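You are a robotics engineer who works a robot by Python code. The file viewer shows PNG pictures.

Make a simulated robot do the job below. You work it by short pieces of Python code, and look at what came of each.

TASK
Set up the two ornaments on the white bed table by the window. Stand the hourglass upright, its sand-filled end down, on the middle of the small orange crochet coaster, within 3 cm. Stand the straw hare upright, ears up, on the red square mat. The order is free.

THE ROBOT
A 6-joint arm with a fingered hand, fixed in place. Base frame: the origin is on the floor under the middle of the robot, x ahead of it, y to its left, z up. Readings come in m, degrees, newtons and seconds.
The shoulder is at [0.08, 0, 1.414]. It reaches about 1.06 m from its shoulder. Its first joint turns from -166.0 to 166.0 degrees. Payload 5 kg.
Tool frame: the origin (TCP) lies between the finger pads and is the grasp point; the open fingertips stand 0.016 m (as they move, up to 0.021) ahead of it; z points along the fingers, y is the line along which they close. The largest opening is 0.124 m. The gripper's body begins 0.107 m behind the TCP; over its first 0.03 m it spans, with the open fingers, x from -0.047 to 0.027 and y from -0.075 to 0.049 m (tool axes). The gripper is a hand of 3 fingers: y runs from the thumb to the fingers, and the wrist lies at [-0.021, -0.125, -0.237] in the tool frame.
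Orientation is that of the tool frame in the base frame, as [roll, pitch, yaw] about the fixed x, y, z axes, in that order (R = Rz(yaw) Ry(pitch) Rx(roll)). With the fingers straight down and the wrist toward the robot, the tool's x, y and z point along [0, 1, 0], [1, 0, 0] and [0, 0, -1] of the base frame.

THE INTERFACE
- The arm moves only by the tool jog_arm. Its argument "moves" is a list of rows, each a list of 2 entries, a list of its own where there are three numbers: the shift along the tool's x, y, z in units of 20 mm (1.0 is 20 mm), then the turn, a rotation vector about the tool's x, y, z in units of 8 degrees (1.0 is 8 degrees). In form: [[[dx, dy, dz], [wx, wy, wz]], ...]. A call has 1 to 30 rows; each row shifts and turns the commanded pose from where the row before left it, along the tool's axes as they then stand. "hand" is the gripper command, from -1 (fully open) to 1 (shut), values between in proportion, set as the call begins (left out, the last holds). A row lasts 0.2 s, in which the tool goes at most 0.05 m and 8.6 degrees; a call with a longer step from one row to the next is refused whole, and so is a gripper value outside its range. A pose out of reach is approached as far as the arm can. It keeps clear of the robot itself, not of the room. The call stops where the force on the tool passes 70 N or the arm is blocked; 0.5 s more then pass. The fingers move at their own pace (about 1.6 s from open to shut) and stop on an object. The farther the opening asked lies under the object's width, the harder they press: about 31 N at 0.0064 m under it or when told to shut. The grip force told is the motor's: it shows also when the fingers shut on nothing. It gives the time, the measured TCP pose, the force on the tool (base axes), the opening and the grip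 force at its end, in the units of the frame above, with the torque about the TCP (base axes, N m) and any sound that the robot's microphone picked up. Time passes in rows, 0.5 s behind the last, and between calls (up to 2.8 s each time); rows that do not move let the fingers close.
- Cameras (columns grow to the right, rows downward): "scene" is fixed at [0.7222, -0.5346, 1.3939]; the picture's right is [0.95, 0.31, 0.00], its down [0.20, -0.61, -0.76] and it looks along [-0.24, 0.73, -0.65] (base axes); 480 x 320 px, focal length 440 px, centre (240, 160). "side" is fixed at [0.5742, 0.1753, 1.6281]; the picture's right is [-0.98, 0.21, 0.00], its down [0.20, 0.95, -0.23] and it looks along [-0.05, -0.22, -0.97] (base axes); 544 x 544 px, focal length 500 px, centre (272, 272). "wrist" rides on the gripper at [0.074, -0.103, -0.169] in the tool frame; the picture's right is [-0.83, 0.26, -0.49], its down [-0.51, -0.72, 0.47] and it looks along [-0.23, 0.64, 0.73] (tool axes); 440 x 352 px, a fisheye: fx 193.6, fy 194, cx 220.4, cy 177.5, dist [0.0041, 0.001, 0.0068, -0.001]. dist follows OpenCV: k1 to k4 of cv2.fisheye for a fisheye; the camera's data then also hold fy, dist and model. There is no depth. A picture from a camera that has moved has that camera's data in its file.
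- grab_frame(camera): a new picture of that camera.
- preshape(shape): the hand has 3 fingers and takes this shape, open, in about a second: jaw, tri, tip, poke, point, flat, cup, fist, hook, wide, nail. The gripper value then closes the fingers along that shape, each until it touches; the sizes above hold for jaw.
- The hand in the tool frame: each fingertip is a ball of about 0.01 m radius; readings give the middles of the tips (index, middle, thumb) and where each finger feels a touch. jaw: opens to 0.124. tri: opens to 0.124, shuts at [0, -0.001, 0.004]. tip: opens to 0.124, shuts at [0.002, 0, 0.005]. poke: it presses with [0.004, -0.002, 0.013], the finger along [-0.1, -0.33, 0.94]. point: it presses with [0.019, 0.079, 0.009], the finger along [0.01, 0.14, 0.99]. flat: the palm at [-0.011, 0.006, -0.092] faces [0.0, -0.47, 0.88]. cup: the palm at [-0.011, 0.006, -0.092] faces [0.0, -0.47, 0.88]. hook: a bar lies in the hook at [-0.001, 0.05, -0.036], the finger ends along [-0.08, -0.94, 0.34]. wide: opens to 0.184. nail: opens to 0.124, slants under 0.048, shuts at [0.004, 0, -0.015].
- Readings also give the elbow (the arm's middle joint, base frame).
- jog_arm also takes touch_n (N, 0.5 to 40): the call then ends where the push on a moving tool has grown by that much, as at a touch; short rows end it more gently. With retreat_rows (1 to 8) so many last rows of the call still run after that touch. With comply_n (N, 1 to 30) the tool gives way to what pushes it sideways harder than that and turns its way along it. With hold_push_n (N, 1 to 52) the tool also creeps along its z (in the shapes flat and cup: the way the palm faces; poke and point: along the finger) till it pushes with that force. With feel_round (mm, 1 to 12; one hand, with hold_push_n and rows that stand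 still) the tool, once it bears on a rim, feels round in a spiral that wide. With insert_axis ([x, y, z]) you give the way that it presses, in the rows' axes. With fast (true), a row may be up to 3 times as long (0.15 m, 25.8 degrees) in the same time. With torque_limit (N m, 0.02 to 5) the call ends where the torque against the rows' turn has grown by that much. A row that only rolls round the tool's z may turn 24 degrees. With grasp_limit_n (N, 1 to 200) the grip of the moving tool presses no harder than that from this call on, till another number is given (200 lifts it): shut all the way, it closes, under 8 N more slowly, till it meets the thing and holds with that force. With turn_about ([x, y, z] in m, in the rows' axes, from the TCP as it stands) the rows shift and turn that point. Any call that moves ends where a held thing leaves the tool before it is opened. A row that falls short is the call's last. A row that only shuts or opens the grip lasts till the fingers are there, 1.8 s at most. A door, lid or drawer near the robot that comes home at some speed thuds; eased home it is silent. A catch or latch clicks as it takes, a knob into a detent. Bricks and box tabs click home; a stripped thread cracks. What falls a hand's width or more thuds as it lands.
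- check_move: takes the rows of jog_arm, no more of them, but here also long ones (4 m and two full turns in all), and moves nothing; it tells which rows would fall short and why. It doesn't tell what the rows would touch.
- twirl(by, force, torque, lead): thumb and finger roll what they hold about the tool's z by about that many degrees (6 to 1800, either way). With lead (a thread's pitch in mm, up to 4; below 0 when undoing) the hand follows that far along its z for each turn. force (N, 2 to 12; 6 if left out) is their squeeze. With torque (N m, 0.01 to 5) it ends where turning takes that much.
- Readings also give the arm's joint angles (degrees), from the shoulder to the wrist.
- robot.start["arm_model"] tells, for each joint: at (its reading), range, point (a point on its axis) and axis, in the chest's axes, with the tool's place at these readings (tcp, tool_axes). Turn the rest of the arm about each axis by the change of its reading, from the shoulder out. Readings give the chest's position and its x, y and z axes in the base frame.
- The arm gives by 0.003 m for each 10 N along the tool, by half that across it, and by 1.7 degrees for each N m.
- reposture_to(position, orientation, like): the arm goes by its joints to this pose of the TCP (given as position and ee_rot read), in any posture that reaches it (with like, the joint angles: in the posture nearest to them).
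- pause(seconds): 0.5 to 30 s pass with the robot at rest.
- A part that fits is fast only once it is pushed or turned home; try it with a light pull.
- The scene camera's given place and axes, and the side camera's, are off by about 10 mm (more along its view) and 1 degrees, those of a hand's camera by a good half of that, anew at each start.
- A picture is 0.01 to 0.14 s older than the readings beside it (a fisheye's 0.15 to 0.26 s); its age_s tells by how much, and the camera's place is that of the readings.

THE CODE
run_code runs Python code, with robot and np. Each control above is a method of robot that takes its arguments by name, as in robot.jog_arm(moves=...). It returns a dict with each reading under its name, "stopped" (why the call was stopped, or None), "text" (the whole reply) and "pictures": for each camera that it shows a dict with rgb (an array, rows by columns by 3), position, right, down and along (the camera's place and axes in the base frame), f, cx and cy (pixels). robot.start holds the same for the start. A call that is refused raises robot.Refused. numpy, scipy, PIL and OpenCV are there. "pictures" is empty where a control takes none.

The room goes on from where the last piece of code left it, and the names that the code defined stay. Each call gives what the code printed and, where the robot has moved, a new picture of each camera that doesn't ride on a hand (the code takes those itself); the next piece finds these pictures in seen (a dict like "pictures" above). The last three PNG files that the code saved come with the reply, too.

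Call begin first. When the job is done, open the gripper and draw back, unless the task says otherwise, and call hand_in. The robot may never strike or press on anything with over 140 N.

Request:
begin()

```text
The code runs in /workdir/runs/start0.
time_s: 0.0
position: [0.547, -0.2931, 0.9897]
ee_rot: [-179.9, 0.0, 90.0]
ft_force: [0.2, -0.7, -0.7]
torque: [0.03, -0.01, 0.02]
gripper_width: 0.1236
finger_force: 0.2
shape: jaw
fingertips: [[0.0091, 0.0708, 0.0036], [-0.0156, 0.0712, 0.0046], [0.0005, -0.0715, 0.0024]]
joint angles: [42.6, 16.3, 0.0, 113.0, 24.4, -99.4, -32.1]
elbow: [0.1944, -0.1047, 1.0258]
chest position: [0.0008, -0.0002, 1.4129]
chest axes: [[1.0, 0.0, 0.0], [0.0, 1.0, 0.0], [0.0, 0.0, 1.0]]
at 0 s; pictures: scene, side
```

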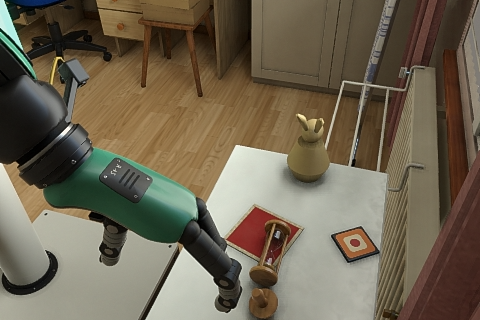

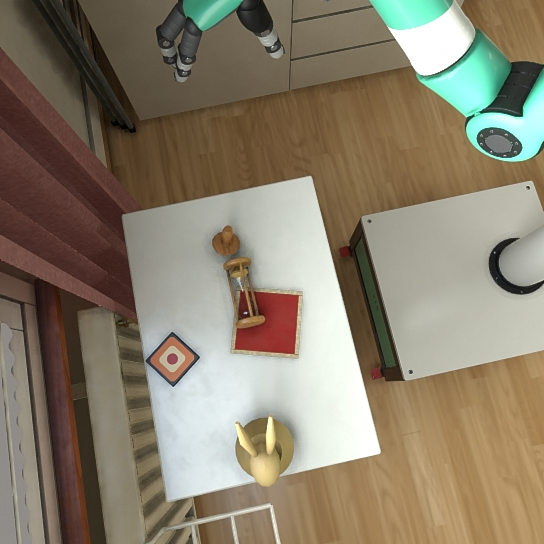

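```python
from PIL import Image
import json
print(robot.start.keys())
for k,v in robot.start.items():
    if k not in('pictures',): print(k, v)
P=robot.start['pictures']
for k,v in P.items():
    print(k,{a:b for a,b in v.items() if a!='rgb'})
def crop(p,box,s,name):
    im=Image.fromarray(p['rgb']).crop(box)
    im=im.resize((im.width*s,im.height*s),Image.BICUBIC); im.save(name)
crop(P['scene'],(200,90,420,320),5,'a.png')
crop(P['side'],(120,200,340,500),4,'b.png')
w=robot.grab_frame(camera='wrist')
print({a:b for a,b in w['pictures']['wrist'].items() if a!='rgb'})
crop(w['pictures']['wrist'],(0,0,440,352),2,'c.png')
```

```text
dict_keys(['stopped', 'text', 'time_s', 'position', 'ee_rot', 'ft_force', 'torque', 'gripper_width', 'finger_force', 'shape', 'fingertips', 'joint angles', 'elbow', 'chest position', 'chest axes', 'pictures', 'arm_model'])
stopped None
text time_s: 0.0
position: [0.547, -0.2931, 0.9897]
ee_rot: [-179.9, 0.0, 90.0]
ft_force: [0.2, -0.7, -0.7]
torque: [0.03, -0.01, 0.02]
gripper_width: 0.1236
finger_force: 0.2
shape: jaw
fingertips: [[0.0091, 0.0708, 0.0036], [-0.0156, 0.0712, 0.0046], [0.0005, -0.0715, 0.0024]]
joint angles: [42.6, 16.3, 0.0, 113.0, 24.4, -99.4, -32.1]
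elbow: [0.1944, -0.1047, 1.0258]
chest position: [0.0008, -0.0002, 1.4129]
chest axes: [[1.0, 0.0, 0.0], [0.0, 1.0, 0.0], [0.0, 0.0, 1.0]]
time_s 0.0
position [0.547, -0.2931, 0.9897]
ee_rot [-179.9, 0.0, 90.0]
ft_force [0.2, -0.7, -0.7]
torque [0.03, -0.01, 0.02]
gripper_width 0.1236
finger_force 0.2
shape jaw
fingertips [[0.0091, 0.0708, 0.0036], [-0.0156, 0.0712, 0.0046], [0.0005, -0.0715, 0.0024]]
joint angles [42.6, 16.3, 0.0, 113.0, 24.4, -99.4, -32.1]
elbow [0.1944, -0.1047, 1.0258]
chest position [0.0008, -0.0002, 1.4129]
chest axes [[1.0, 0.0, 0.0], [0.0, 1.0, 0.0], [0.0, 0.0, 1.0]]
arm_model {'at': [42.6, 16.32, 0.0, 112.98, 24.38, -99.37, -32.06], 'range': [[-164.0, 164.0], [-66.0, 124.0], [0.0, 0.0], [2.0, 147.0], [-164.0, 164.0], [-115.0, 55.0], [-172.0, 172.0]], 'point': [[0.08, 0.0001, 0.1069], [0.08, 0.0001, 0.0002], [0.1057, -0.0236, -0.1193], [0.1938, -0.1046, -0.387], [0.2794, -0.1833, -0.343], [0.4219, -0.3144, -0.1846], [0.4641, -0.3144, -0.2405]], 'axis': [[0.0, 0.0, -1.0], [-0.6768, -0.7361, 0.0], [0.0, 0.0, 0.0], [-0.6768, -0.7361, 0.0], [0.5697, -0.5238, 0.6333], [-0.424, -0.8474, -0.3195], [0.6018, 0.0, -0.7986]], 'slides': [False, False, False, False, False, False, False], 'tcp': [0.5468, -0.293, -0.422], 'tool_axes': [[0.0001, 1.0, 0.0], [1.0, -0.0001, 0.0], [0.0, 0.0, -1.0]]}
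scene {'position': array([ 0.7222, -0.5346,  1.3939]), 'right': array([0.9508, 0.3097, 0.    ]), 'down': array([ 0.2001, -0.6145, -0.7632]), 'along': array([-0.2363,  0.7256, -0.6462]), 'f': 439.6, 'cx': 240.0, 'cy': 160.0, 'age_s': 0.067}
wrist {'position': array([ 0.4442, -0.2177,  1.1606]), 'right': array([ 0.2621, -0.8309,  0.4907]), 'down': array([-0.7223, -0.5062, -0.4712]), 'along': array([ 0.6399, -0.2309, -0.7329]), 'f': 193.6, 'cx': 220.4, 'cy': 177.5, 'fy': 194.0, 'dist': array([ 0.0041,  0.001 ,  0.0068, -0.001 ]), 'model': 'fisheye', 'age_s': 0.221}
side {'position': array([0.5742, 0.1753, 1.6281]), 'right': array([-0.9779,  0.2089,  0.    ]), 'down': array([ 0.2035,  0.9524, -0.2271]), 'along': array([-0.0474, -0.2221, -0.9739]), 'f': 499.9, 'cx': 272.0, 'cy': 272.0, 'age_s': 0.092}
{'position': array([ 0.4442, -0.2177,  1.1606]), 'right': array([ 0.2621, -0.8309,  0.4907]), 'down': array([-0.7223, -0.5062, -0.4712]), 'along': array([ 0.6399, -0.2309, -0.7329]), 'f': 193.6, 'cx': 220.4, 'cy': 177.5, 'fy': 194.0, 'dist': array([ 0.0041,  0.001 ,  0.0068, -0.001 ]), 'model': 'fisheye', 'age_s': 0.221}
at 0 s; pictures: a.png, b.png, c.png
```

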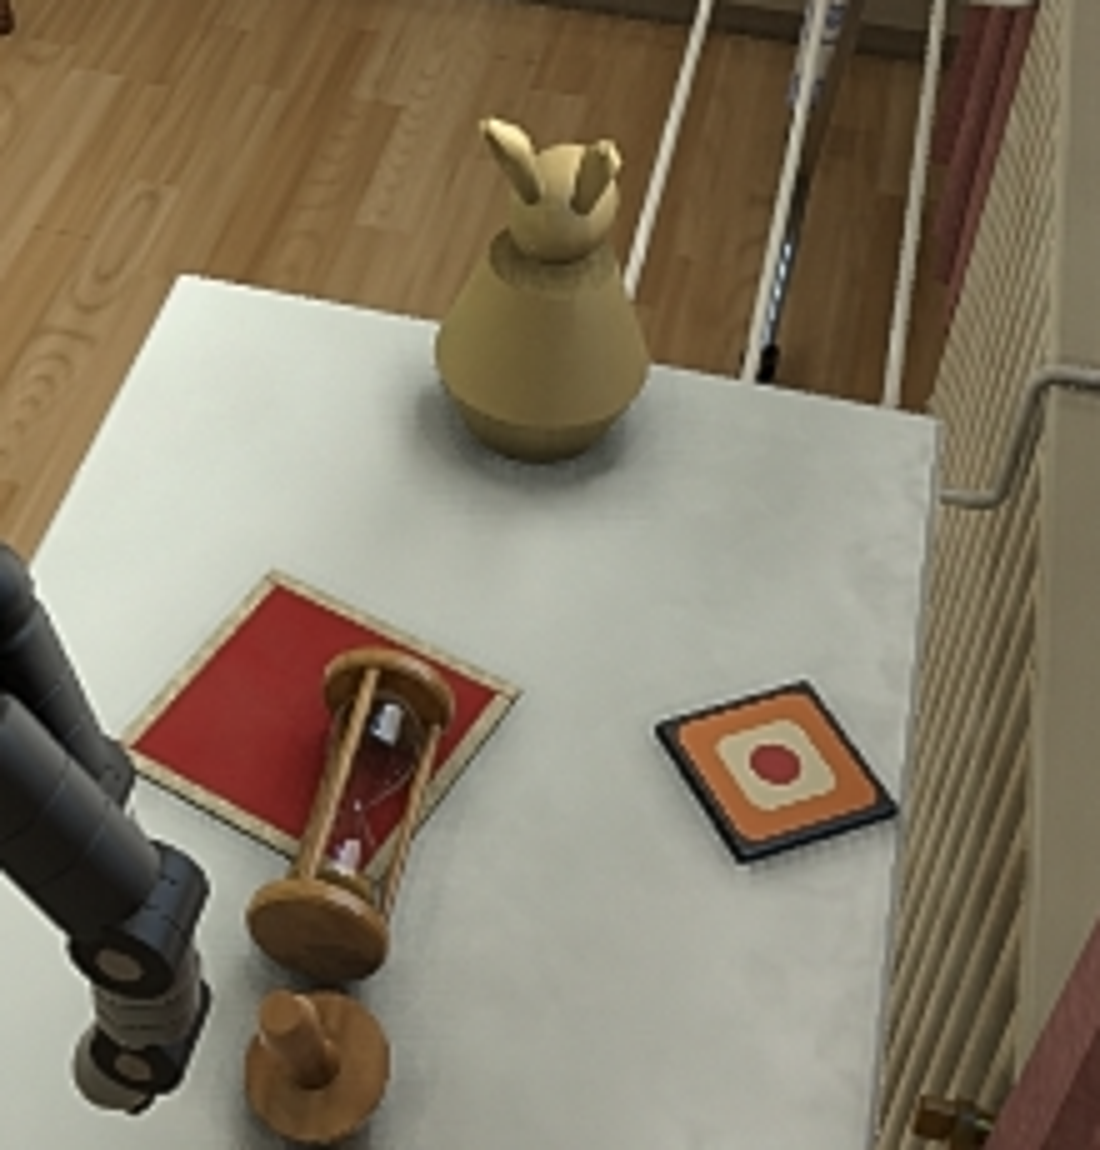

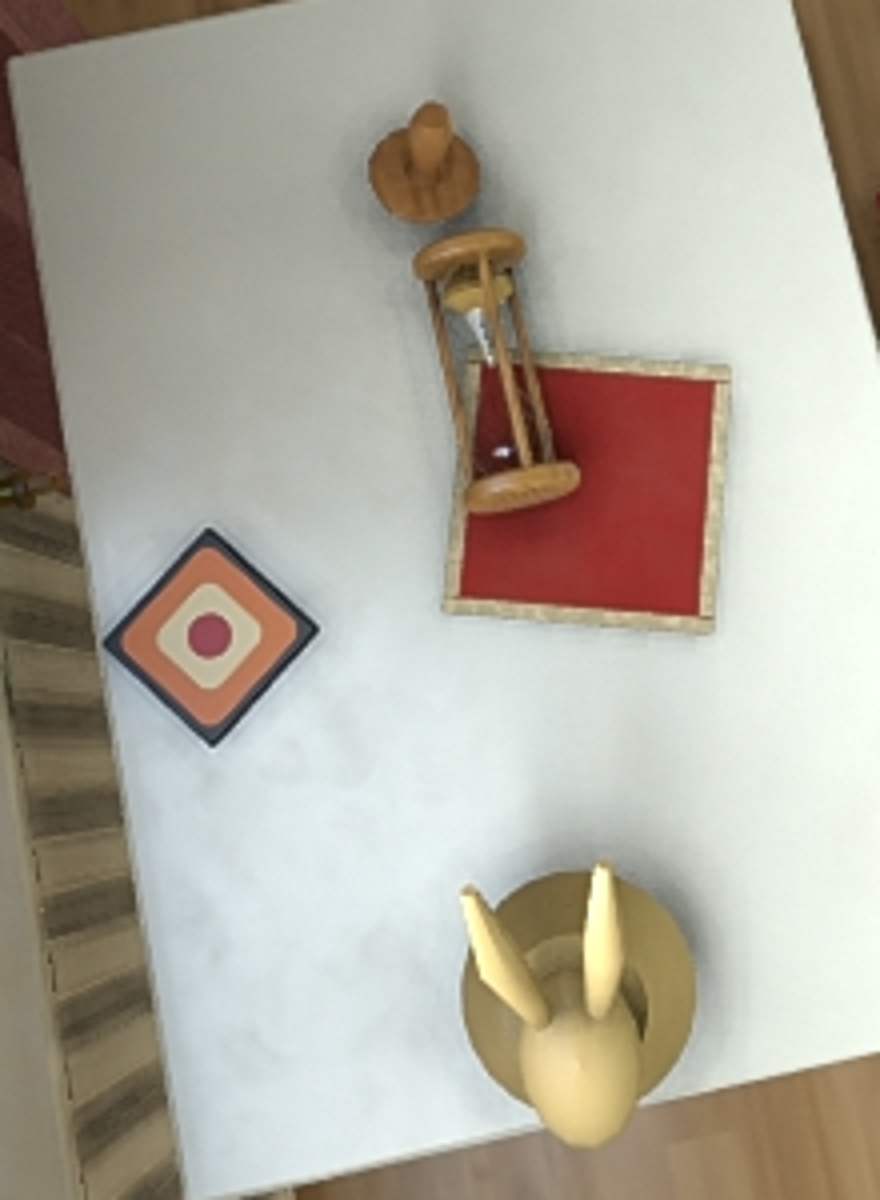

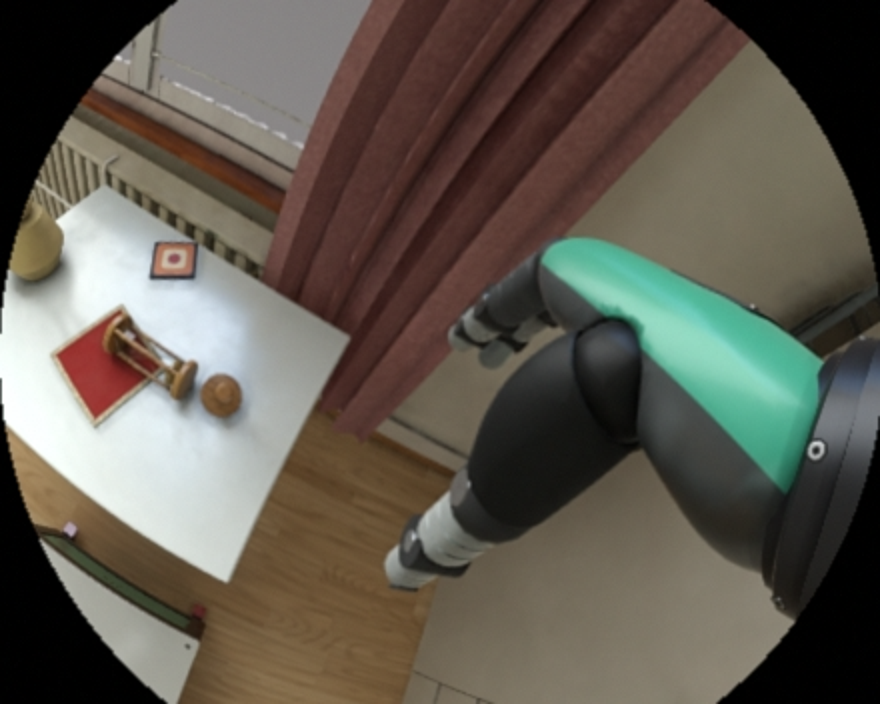

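```python
import cv2
from scipy.spatial.transform import Rotation as Rot
np.set_printoptions(precision=4,suppress=True)
def ray(p,u,v):
    if p.get('model')=='fisheye':
        x=(u-p['cx'])/p['f']; y=(v-p['cy'])/p['fy']; td=np.hypot(x,y); th=td; k=p['dist']
        for _ in range(20): th=td/(1+k[0]*th**2+k[1]*th**4+k[2]*th**6+k[3]*th**8)
        d=np.array([x/td*np.sin(th),y/td*np.sin(th),np.cos(th)])
    else: d=np.array([(u-p['cx'])/p['f'],(v-p['cy'])/p['f'],1])
    d=d[0]*p['right']+d[1]*p['down']+d[2]*p['along']
    return np.array(p['position']),d/np.linalg.norm(d)
def proj(p,X):
    d=np.array(X)-p['position']; c=np.array([d@p['right'],d@p['down'],d@p['along']])
    if p.get('model')=='fisheye':
        r=np.hypot(c[0],c[1]); th=np.arctan2(r,c[2]);k=p['dist']
        td=th*(1+k[0]*th**2+k[1]*th**4+k[2]*th**6+k[3]*th**8)
        return np.array([p['cx']+p['f']*td*c[0]/r,p['cy']+p['fy']*td*c[1]/r])
    return np.array([p['cx']+p['f']*c[0]/c[2],p['cy']+p['f']*c[1]/c[2]])
def tri(obs):
    A=np.zeros((3,3));b=np.zeros(3);rs=[ray(p,*uv) for p,uv in obs]
    for o,d in rs:
        M=np.eye(3)-np.outer(d,d);A+=M;b+=M@o
    X=np.linalg.solve(A,b)
    return X,np.array([np.linalg.norm(np.cross(X-o,d)) for o,d in rs])
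def onz(p,uv,z):
    o,d=ray(p,*uv); return o+d*(z-o[2])/d[2]
S0,D0,W0=P['scene'],P['side'],w['pictures']['wrist']
a=lambda x,y:(200+x/5,90+y/5); b=lambda x,y:(120+x/4,200+y/4); c=lambda x,y:(x/2,y/2)
F={'tab++':(a(938,420),(167,500.5),c(105,184)),'tab-+':(a(182,277),(380.5,453),None),
'tab+-':(None,b(8,60),c(350,336)),'tab--':(None,(312,177),c(229,582)),
'mat1':(a(275,571),b(716,633),c(52,355)),'mat2':(a(522,691),b(443,611),c(124,305)),'mat3':(a(118,745),b(731,366),c(96,425)),
'coaster':(a(775,764),b(209,635),c(174,258)),
'pegtop':(a(282,1015),b(430,118),None),
'earL':(a(487,124),b(603,864),None),'earR':(a(607,145),b(468,889),None),
'head':(a(563,203),b(580,1065),None),
'hgA':(a(318,928),b(470,257),c(183,380)),'hgB':(a(388,690),b(522,487),c(118,334)),
'harebody':(a(542,350),b(578,992),None)}
for k,o in F.items():
    obs=[(p,uv) for p,uv in zip((S0,D0,W0),o) if uv is not None]
    print(k,*tri(obs), tri(obs[:2])[0])
```

```text
tab++ [0.8068 0.3275 0.6718] [0.0127 0.0097 0.004 ] [0.8066 0.326  0.6781]
tab-+ [0.4179 0.3299 0.6715] [0.0123 0.0123] [0.4179 0.3299 0.6715]
tab+- [ 0.7986 -0.2201  0.6802] [0.0023 0.0023] [ 0.7986 -0.2201  0.6802]
tab-- [ 0.4097 -0.2259  0.6652] [0.0057 0.0057] [ 0.4097 -0.2259  0.6652]
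mat1 [0.5248 0.1335 0.6693] [0.0151 0.0124 0.005 ] [0.5262 0.1342 0.6752]
mat2 [0.6476 0.096  0.6708] [0.014  0.0108 0.005 ] [0.6485 0.0966 0.6768]
mat3 [0.491  0.0111 0.6762] [0.0168 0.0134 0.0057] [0.4928 0.0129 0.6814]
coaster [0.7557 0.0849 0.6782] [0.0127 0.0099 0.0032] [0.7563 0.0845 0.6826]
pegtop [ 0.606  -0.123   0.7362] [0.0111 0.0111] [ 0.606  -0.123   0.7362]
earL [0.5931 0.2141 0.88  ] [0.0092 0.0092] [0.5931 0.2141 0.88  ]
earR [0.6426 0.2123 0.881 ] [0.0095 0.0095] [0.6426 0.2123 0.881 ]
head [0.6192 0.2911 0.7913] [0.0094 0.0094] [0.6192 0.2911 0.7913]
hgA [ 0.6003 -0.0625  0.6979] [0.0138 0.0103 0.0039] [ 0.6021 -0.0622  0.7021]
hgB [0.5978 0.0511 0.7034] [0.0142 0.01   0.0053] [0.5995 0.0517 0.7096]
harebody [0.6189 0.2722 0.7181] [0.0112 0.0112] [0.6189 0.2722 0.7181]
at 0 s; pictures: none, as the robot has not moved
```

```python
last=w
def RR(r): return Rot.from_euler('xyz',r['ee_rot'],degrees=True).as_matrix()
def cur(): return np.array(last['position']),RR(last)
Rdown=np.array([[0,1,0],[1,0,0],[0,0,-1.]]).T
def rot(ax,deg): 
    ax=np.array(ax,float); return Rot.from_rotvec(ax/np.linalg.norm(ax)*np.radians(deg)).as_matrix()
def rows_to(p0,R0,p1,R1,step=0.03,astep=6):
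    p1=np.array(p1,float)
    rv=Rot.from_matrix(R0.T@R1).as_rotvec(); ang=np.degrees(np.linalg.norm(rv))
    n=int(max(1,np.ceil(np.linalg.norm(p1-p0)/step),np.ceil(ang/astep)))
    rows=[];R=R0.copy()
    for i in range(n):
        d=R.T@((p1-p0)/n)
        rows.append([(d/0.02).tolist(),(np.degrees(rv/n)/8).tolist()])
        R=R@Rot.from_rotvec(rv/n).as_matrix()
    return rows
def show(r):
    print('t',r['time_s'],'pos',r['position'],'rot',r['ee_rot'],'F',r['ft_force'],'T',r['torque'],'w',r['gripper_width'],'ff',r['finger_force'],'stop',r['stopped'])
    print('   joints',r['joint angles'],'elbow',r['elbow'])
    ex=[l for l in r['text'].split('\n') if l.split(':')[0] not in('time_s','position','ee_rot','ft_force','torque','gripper_width','finger_force','shape','joint angles','elbow','chest position','chest axes')]
    print('   ',ex)
def go(p,R=None,step=0.03,astep=6,**kw):
    global last
    p0,R0=cur()
    if R is None: R=R0
    rows=rows_to(p0,R0,p,R,step,astep)
    for i in range(0,len(rows),30):
        last=robot.jog_arm(moves=rows[i:i+30],**kw)
        if last['stopped']: break
    show(last); return last
def chk(p,R,p0=None,R0=None):
    pc,Rc=cur()
    rows=[]
    if p0 is not None:
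        rows=rows_to(pc,Rc,p0,R0,0.1,20); pc,Rc=np.array(p0,float),R0
    rows+=rows_to(pc,Rc,p,R,0.05,10)
    return robot.check_move(moves=rows)['text']
views=[]
def snap(name=None,s=3):
    global last
    v={}
    for cam in('wrist','scene','side'):
        r=robot.grab_frame(camera=cam); v[cam]=r['pictures'][cam]
    last=r; v['r']=r; views.append(v)
    if name: crop(v['wrist'],(0,0,440,352),s,name)
    print('view',len(views)-1)
    return v
views.append({'wrist':W0,'scene':S0,'side':D0,'r':w})
print(chk([0.58,-0.12,0.92],Rdown))
go([0.58,-0.12,0.92],Rdown)
v=snap('a.png')
```

```text
Traceback (most recent call last):
  File "code3", line 50, in <module>
    print(chk([0.58,-0.12,0.92],Rdown))
          ~~~^^^^^^^^^^^^^^^^^^^^^^^^^
  File "code3", line 33, in chk
    pc,Rc=cur()
          ~~~^^
  File "code3", line 4, in cur
    def cur(): return np.array(last['position']),RR(last)
                               ~~~~^^^^^^^^^^^^
KeyError: 'position'
at 0 s; pictures: none, as the robot has not moved
```

```python
print(w.keys())
last=robot.start
views[0]['r']=last
def snap(name=None,s=3):
    v={}
    for cam in('wrist','scene','side'):
        r=robot.grab_frame(camera=cam); v[cam]=r['pictures'][cam]
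    v['r']=last; views.append(v)
    if name: crop(v['wrist'],(0,0,440,352),s,name)
    print('view',len(views)-1)
    return v
print(chk([0.58,-0.12,0.92],Rdown))
go([0.58,-0.12,0.92],Rdown)
v=snap('a.png')
```

```text
dict_keys(['stopped', 'text', 'taken', 'pictures'])
every row is in reach
fingertips at the last pose, as now bent (base frame): [[0.651, -0.111, 0.918], [0.652, -0.136, 0.917], [0.508, -0.12, 0.92]]
t 1.9 pos [0.578, -0.12, 0.9221] rot [-179.8, 0.1, 89.9] F [0.6, -0.2, 0.3] T [0.01, -0.03, 0.02] w 0.1236 ff 0.1 stop None
   joints [20.5, 3.4, 0.0, 118.0, 12.1, -86.3, -17.5] elbow [0.1411, -0.0232, 1.0025]
    ['fingertips: [[0.0091, 0.0708, 0.0036], [-0.0156, 0.0712, 0.0046], [0.0005, -0.0715, 0.0024]]', "joints allow a turn about the tool's z of: [90.0, -70.0]"]
view 1
at 2 s; pictures: scene, side, a.png
```

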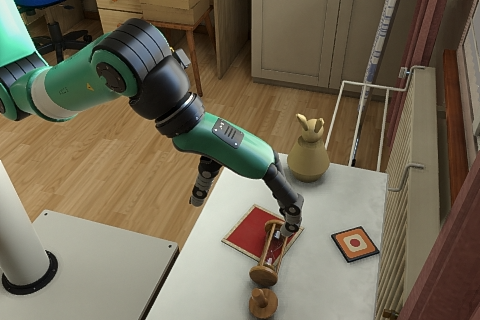

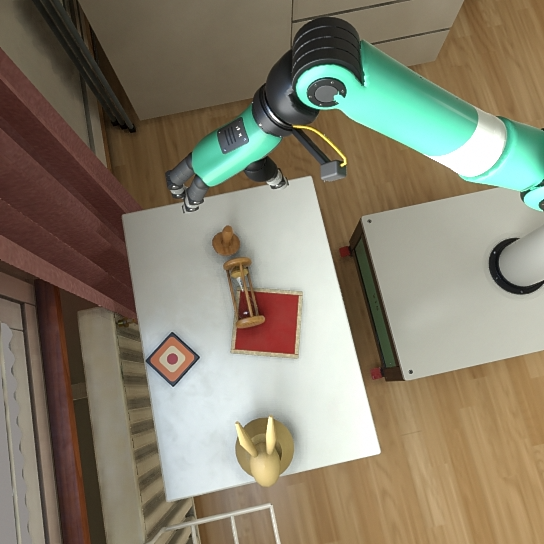

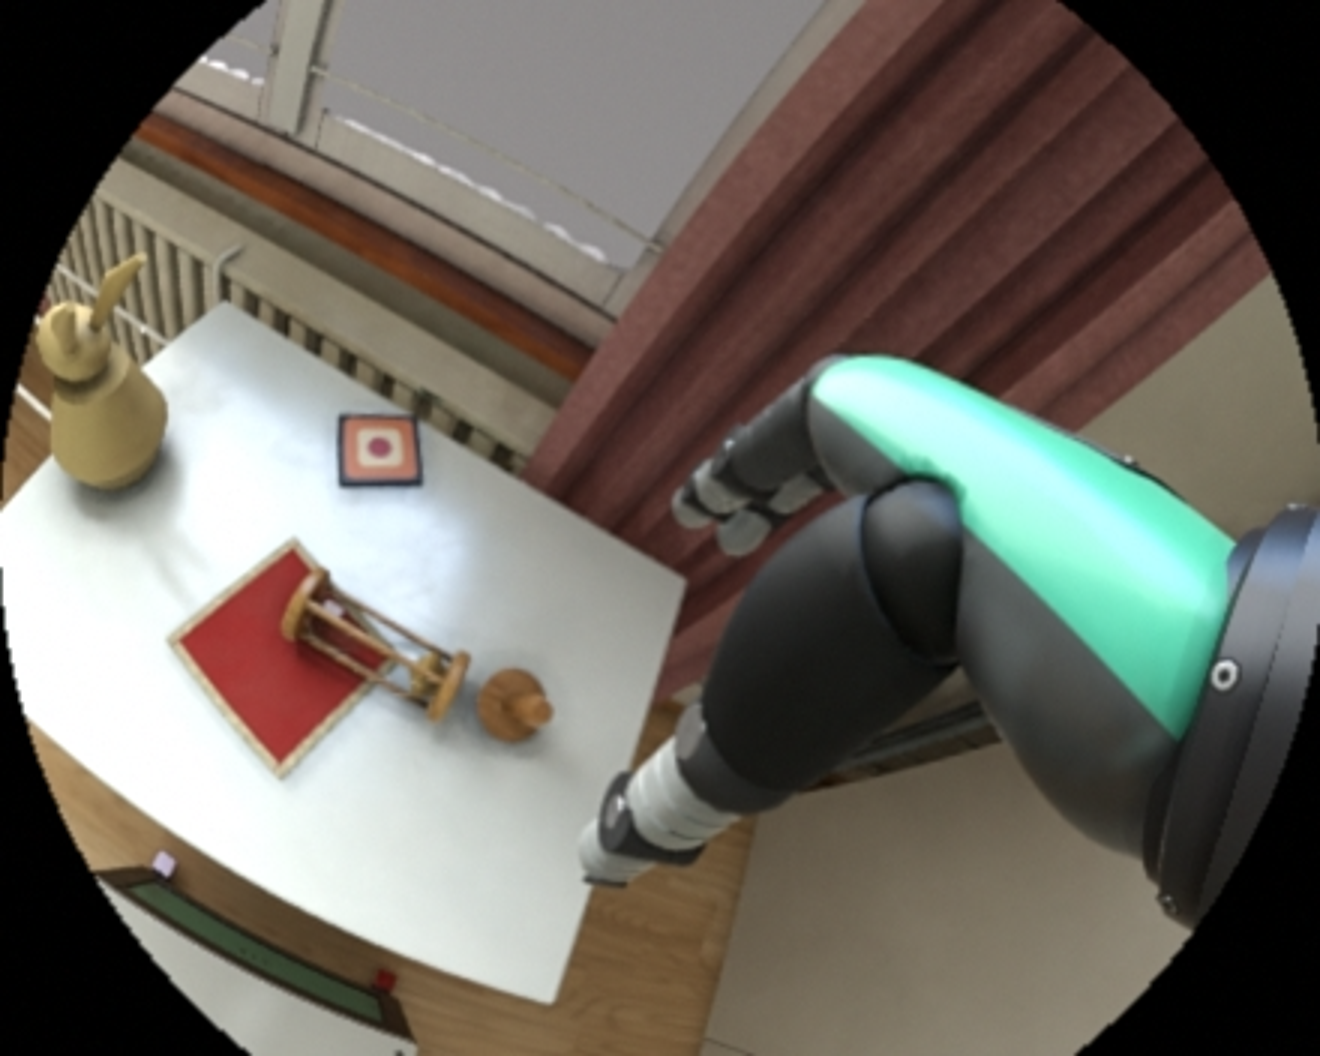

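```python
go([0.60,-0.02,0.80],Rdown)
last=robot.pause(seconds=0.7); show(last)
v=snap('a.png')
crop(v['wrist'],(70,140,230,290),7,'b.png')
```

```text
t 3.6 pos [0.602, -0.0205, 0.8003] rot [-180.0, 0.0, 90.0] F [-0.7, 0.2, 0.6] T [-0.04, 0.0, 0.0] w 0.1236 ff 0.1 stop None
   joints [5.8, -1.3, 0.0, 103.6, 3.8, -65.3, -6.3] elbow [0.1092, -0.0044, 0.9972]
    ['fingertips: [[0.0091, 0.0708, 0.0036], [-0.0156, 0.0712, 0.0046], [0.0005, -0.0715, 0.0024]]', "joints allow a turn about the tool's z of: [110.0, -120.0]"]
t 4.3 pos [0.6019, -0.0205, 0.8002] rot [179.7, -0.1, 90.0] F [-0.8, 0.3, 0.7] T [-0.01, 0.01, -0.02] w 0.1236 ff 0.0 stop None
   joints [5.9, -1.4, 0.0, 103.6, 4.0, -65.2, -6.3] elbow [0.1113, -0.0004, 0.9974]
    ['mean force: [-0.12, 0.06, 0.05]', 'fingertips: [[0.0091, 0.0708, 0.0036], [-0.0156, 0.0712, 0.0046], [0.0005, -0.0715, 0.0024]]']
view 2
at 4 s; pictures: scene, side, a.png, b.png
```

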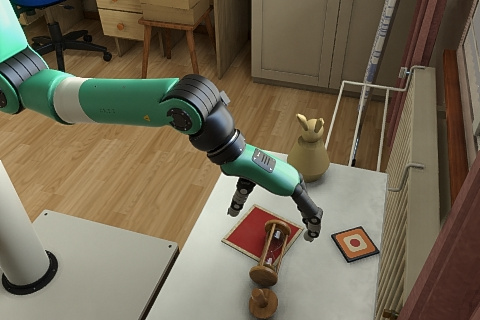

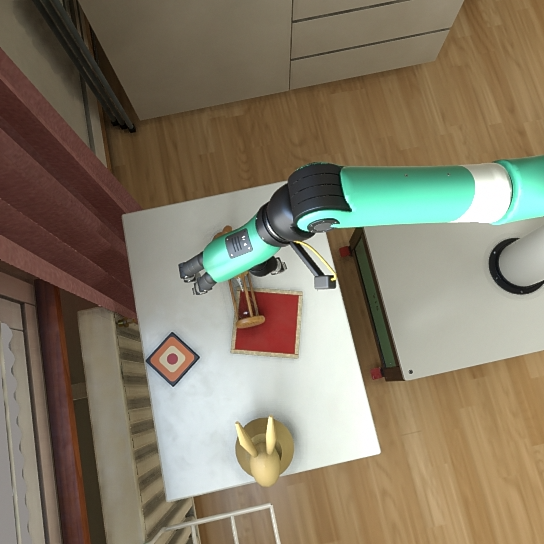

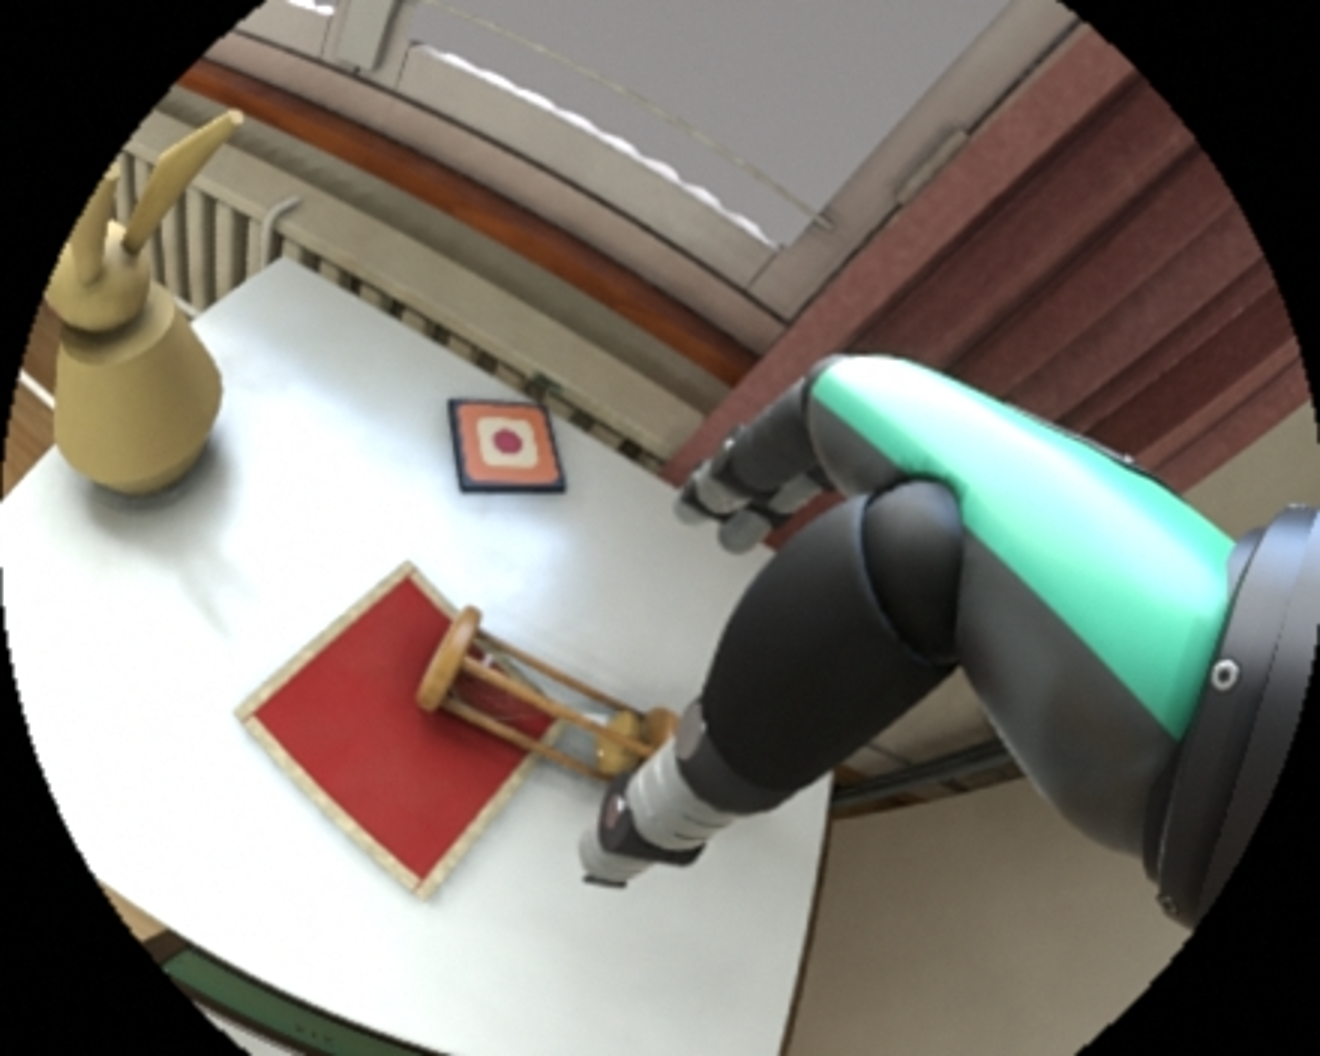

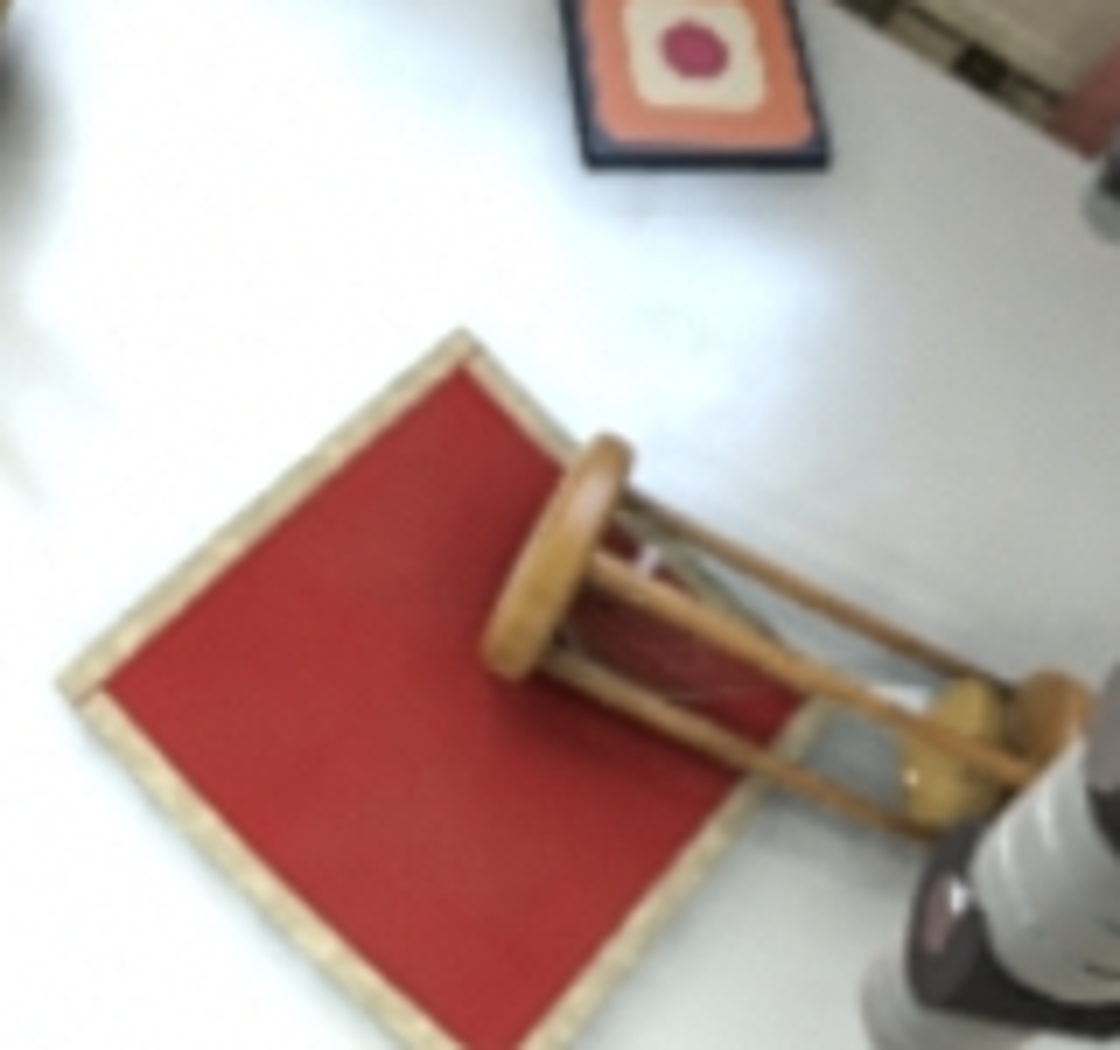

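```python
X=[1,0,0];Y=[0,1,0];Z=[0,0,1]
def settle(t=0.6):
    global last
    last=robot.pause(seconds=t); return last
go([0.60,-0.02,0.84],Rdown)
go([0.62,-0.08,0.84],rot(X,30)@Rdown); settle(); snap('a.png')
go([0.68,0.02,0.86],rot(Z,35)@Rdown); settle(); snap('b.png')
go([0.58,-0.10,0.83],rot(X,-25)@Rdown); settle(); snap('c.png')
```

```text
t 5.1 pos [0.6019, -0.0203, 0.841] rot [179.6, 0.0, 90.0] F [0.7, 1.0, 0.6] T [0.01, 0.02, -0.02] w 0.1237 ff 0.1 stop None
   joints [5.9, -0.6, 0.0, 109.0, 3.8, -71.3, -5.9] elbow [0.1137, -0.0037, 1.001]
    ['fingertips: [[0.0091, 0.0708, 0.0036], [-0.0156, 0.0712, 0.0046], [0.0005, -0.0715, 0.0024]]', "joints allow a turn about the tool's z of: [100.0, -100.0]"]
t 6.7 pos [0.6178, -0.0791, 0.8392] rot [-179.6, -29.9, 89.8] F [0.6, 0.0, -0.7] T [0.01, 0.01, -0.04] w 0.1237 ff 0.1 stop None
   joints [27.6, 8.2, 0.0, 92.0, 40.2, -77.6, -18.2] elbow [0.1653, -0.0459, 1.0064]
    ['fingertips: [[0.0091, 0.0708, 0.0036], [-0.0156, 0.0712, 0.0046], [0.0005, -0.0715, 0.0024]]', "joints allow a turn about the tool's z of: [100.0, -100.0]"]
view 3
t 9.3 pos [0.683, 0.0201, 0.8599] rot [-179.7, 0.0, 125.2] F [0.4, 0.1, -0.1] T [-0.03, -0.04, -0.02] w 0.1237 ff 0.1 stop None
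   joints [7.5, 16.4, 0.0, 90.9, 24.3, -79.6, -41.2] elbow [0.234, -0.0193, 1.0267]
    ['fingertips: [[0.0091, 0.0708, 0.0036], [-0.0156, 0.0712, 0.0046], [0.0005, -0.0715, 0.0024]]', "joints allow a turn about the tool's z of: [140.0, -110.0]"]
view 4
t 11.9 pos [0.5782, -0.0993, 0.8287] rot [179.4, 24.6, 89.6] F [0.6, 0.3, 0.0] T [0.01, 0.03, 0.0] w 0.1237 ff 0.1 stop None
   joints [2.9, -4.7, 0.0, 109.5, -19.6, -65.1, -9.3] elbow [0.0828, -0.0022, 0.9999]
    ['fingertips: [[0.0091, 0.0708, 0.0036], [-0.0156, 0.0712, 0.0046], [0.0005, -0.0715, 0.0024]]', "joints allow a turn about the tool's z of: [110.0, -100.0]"]
view 5
at 12 s; pictures: scene, side, a.png, b.png, c.png
```

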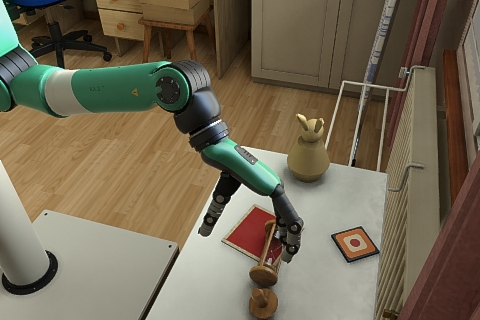

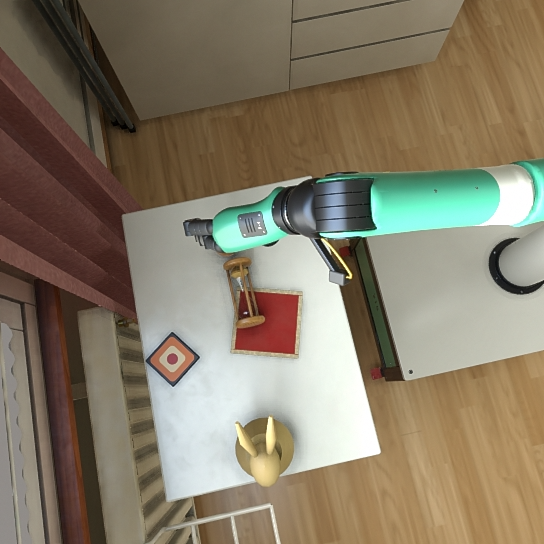

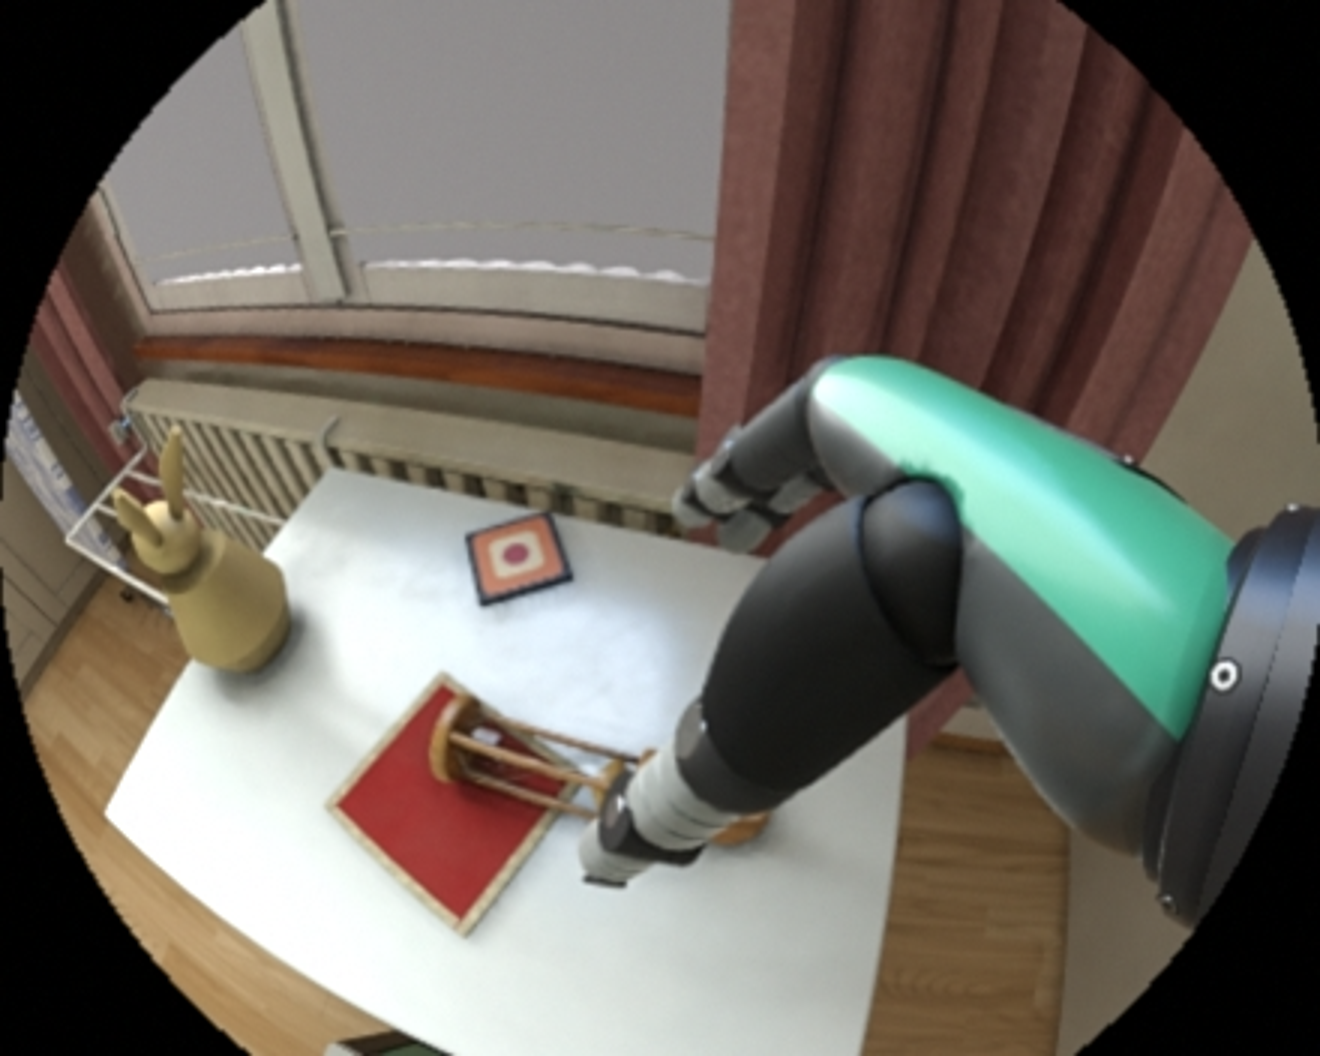

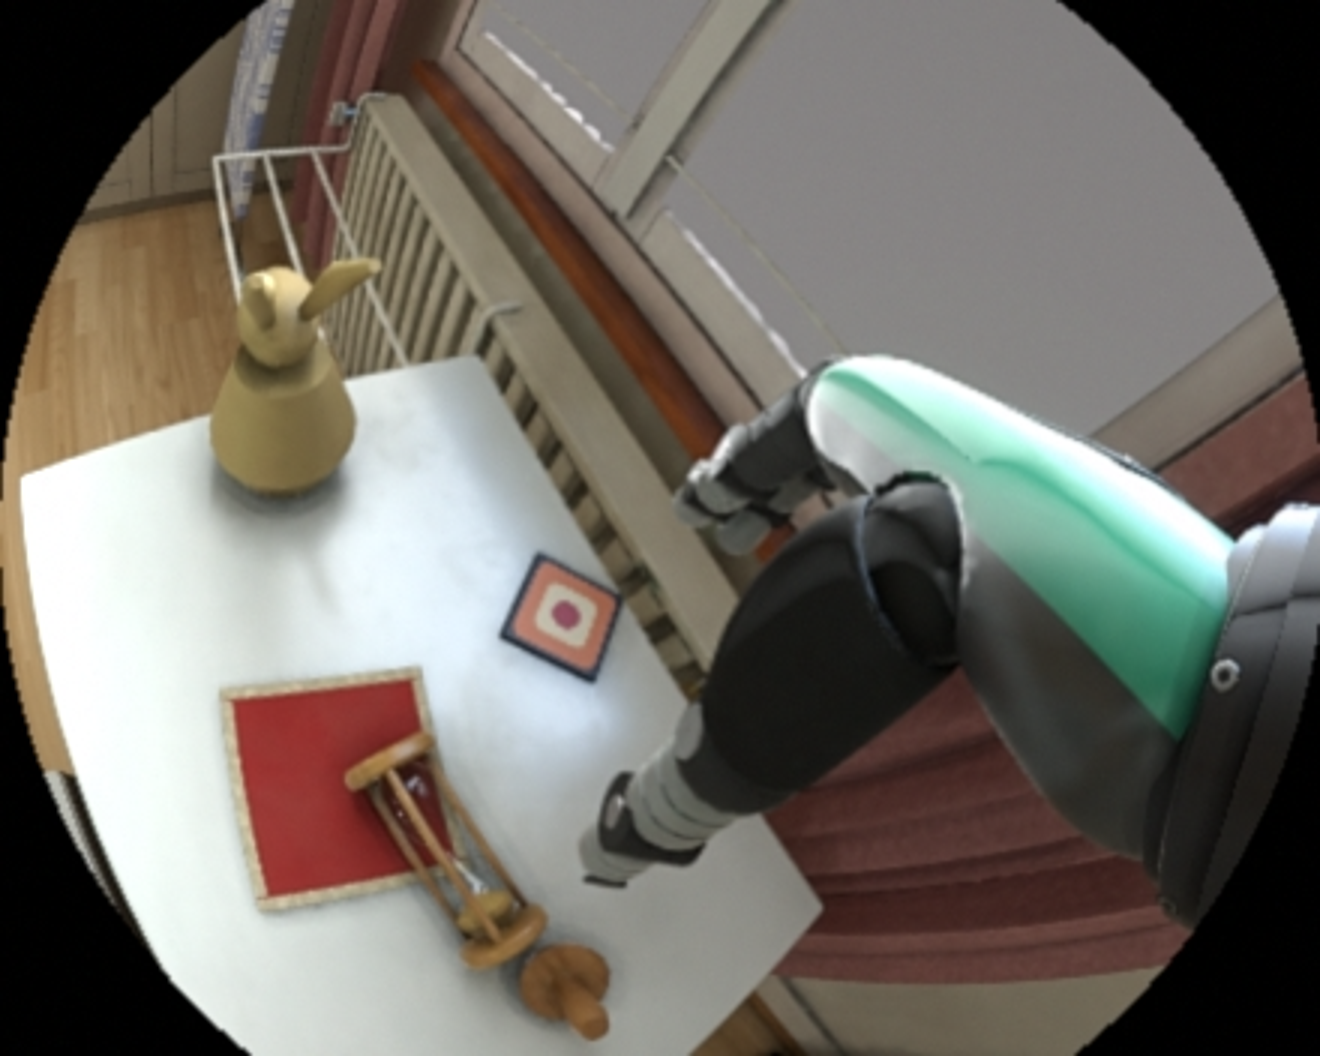

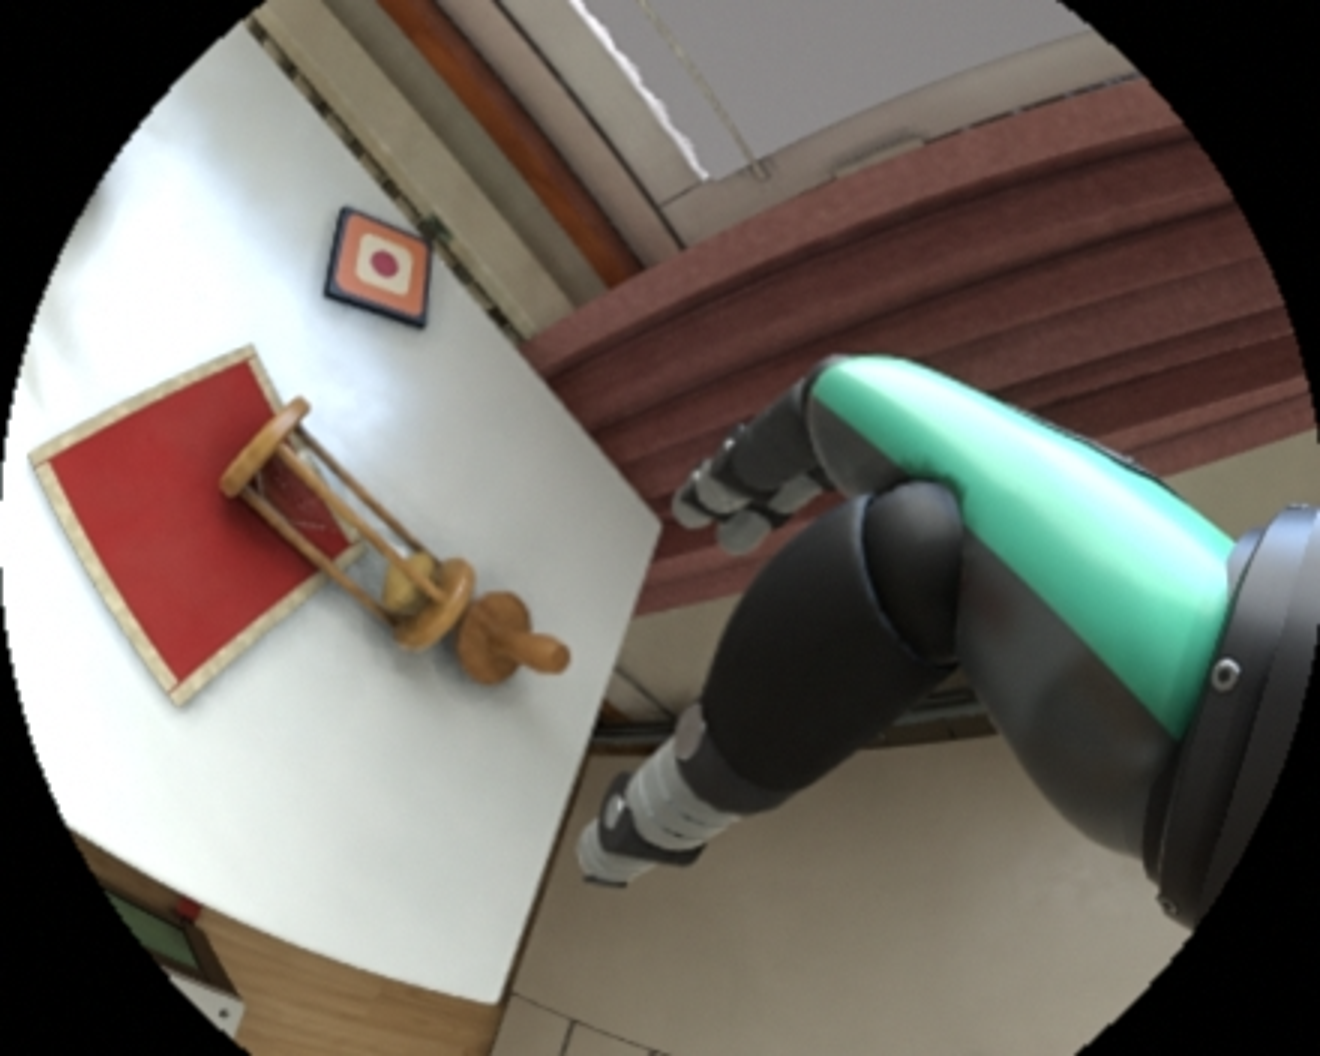

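```python
from scipy.optimize import least_squares
t3=lambda x,y:(x/3,y/3)
OB=[] # (view,cam,name,uv)
for k,o in F.items():
    if k in('head','harebody'): continue
    for cam,uv in zip(('scene','side','wrist'),o):
        if uv is not None and not k.startswith('hg'): OB.append((0,cam,k,uv))
add={1:{'tab++':(225,301),'tab+-':(686,580),'tab--':(552,1003),'mat1':(168,640),'mat2':(296,538),'mat3':(281,778),'coaster':(379,447),'earR':(141,258),'pegtop':(538,710)},
2:{'tab++':(284,257),'mat1':(235,713),'mat2':(409,561),'mat3':(424,901),'coaster':(507,441),'earR':(237,118),'earL':(114,170)},
3:{'tab++':(333,467),'tab-+':(105,814),'mat1':(326,805),'mat2':(443,672),'mat3':(464,935),'coaster':(516,553),'earR':(176,430),'earL':(119,495)},
4:{'tab++':(478,355),'tab-+':(21,478),'tab+-':(823,907),'mat1':(220,690),'mat2':(420,667),'mat3':(259,911),'coaster':(565,614),'earR':(377,266),'pegtop':(593,1024)},
5:{'tab+-':(661,523),'tab--':(497,1004),'mat1':(28,457),'mat2':(253,343),'mat3':(178,707),'coaster':(384,264),'pegtop':(557,657)}}
for vi,d in add.items():
    for k,uv in d.items(): OB.append((vi,'wrist',k,t3(*uv)))
names=sorted(set(o[2] for o in OB))
def corr(p,x):
    M=np.array([p['right'],p['down'],p['along']]).T
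    U,_,Vt=np.linalg.svd(M);M=U@Vt
    q=dict(p); q['position']=p['position']+M@x[:3]
    M2=M@Rot.from_rotvec(x[3:6]).as_matrix()
    q['right'],q['down'],q['along']=M2.T
    return q
ci={'scene':0,'side':1,'wrist':2}
X0=np.array([tri([(views[v][c_],uv) for v,c_,k,uv in OB if k==n])[0] for n in names])
def res(x):
    C=x[:18].reshape(3,6);Pn=x[18:].reshape(-1,3);r=[]
    for v,c_,k,uv in OB:
        r+=list((proj(corr(views[v][c_],C[ci[c_]]),Pn[names.index(k)])-uv)/0.6)
    for i,s in enumerate((1,1,0.6)):
        r+=list(C[i,:3]/(0.008*s))+list(C[i,3:]/(0.015*s))
    return np.array(r)
sol=least_squares(res,np.r_[np.zeros(18),X0.ravel()],loss='soft_l1')
C=sol.x[:18].reshape(3,6);PT=dict(zip(names,sol.x[18:].reshape(-1,3)))
print(C);
for k in PT: print(k,PT[k])
r=res(sol.x)[:2*len(OB)].reshape(-1,2)*0.6
print(np.sqrt((r**2).mean()))
for o,e in zip(OB,r):
    if np.linalg.norm(e)>1: print(o,e)
def V(i,cam): return corr(views[i][cam],C[ci[cam]])
```

```text
[[-0.0037 -0.0024 -0.0075 -0.0074 -0.011   0.0146]
 [-0.0029  0.0032  0.0044  0.0001 -0.0063  0.0012]
 [-0.0004 -0.0025  0.0032 -0.0102 -0.0018  0.0013]]
coaster [0.7558 0.0831 0.6704]
earL [0.592  0.2128 0.873 ]
earR [0.6414 0.2116 0.8733]
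mat1 [0.5233 0.1311 0.6654]
mat2 [0.6466 0.0939 0.6661]
mat3 [0.4868 0.0092 0.6708]
pegtop [ 0.6034 -0.1263  0.7266]
tab++ [0.8073 0.3263 0.6632]
tab+- [ 0.8097 -0.2235  0.6629]
tab-+ [0.4144 0.3281 0.6621]
tab-- [ 0.4141 -0.2244  0.6633]
0.5057209161931487
(0, 'wrist', 'tab--', (114.5, 291.0)) [-0.9716 -0.3752]
(0, 'scene', 'mat3', (223.6, 239.0)) [-2.1379  0.131 ]
(0, 'wrist', 'mat3', (48.0, 212.5)) [-1.0275  0.3908]
(1, 'wrist', 'tab--', (184.0, 334.3333333333333)) [0.7688 1.0359]
(1, 'wrist', 'mat1', (56.0, 213.33333333333334)) [0.0777 1.4005]
(1, 'wrist', 'mat3', (93.66666666666667, 259.3333333333333)) [0.3882 1.4595]
(1, 'wrist', 'coaster', (126.33333333333333, 149.0)) [0.6693 0.9264]
(1, 'wrist', 'pegtop', (179.33333333333334, 236.66666666666666)) [2.0892 1.6373]
at 12 s; pictures: none, as the robot has not moved
```

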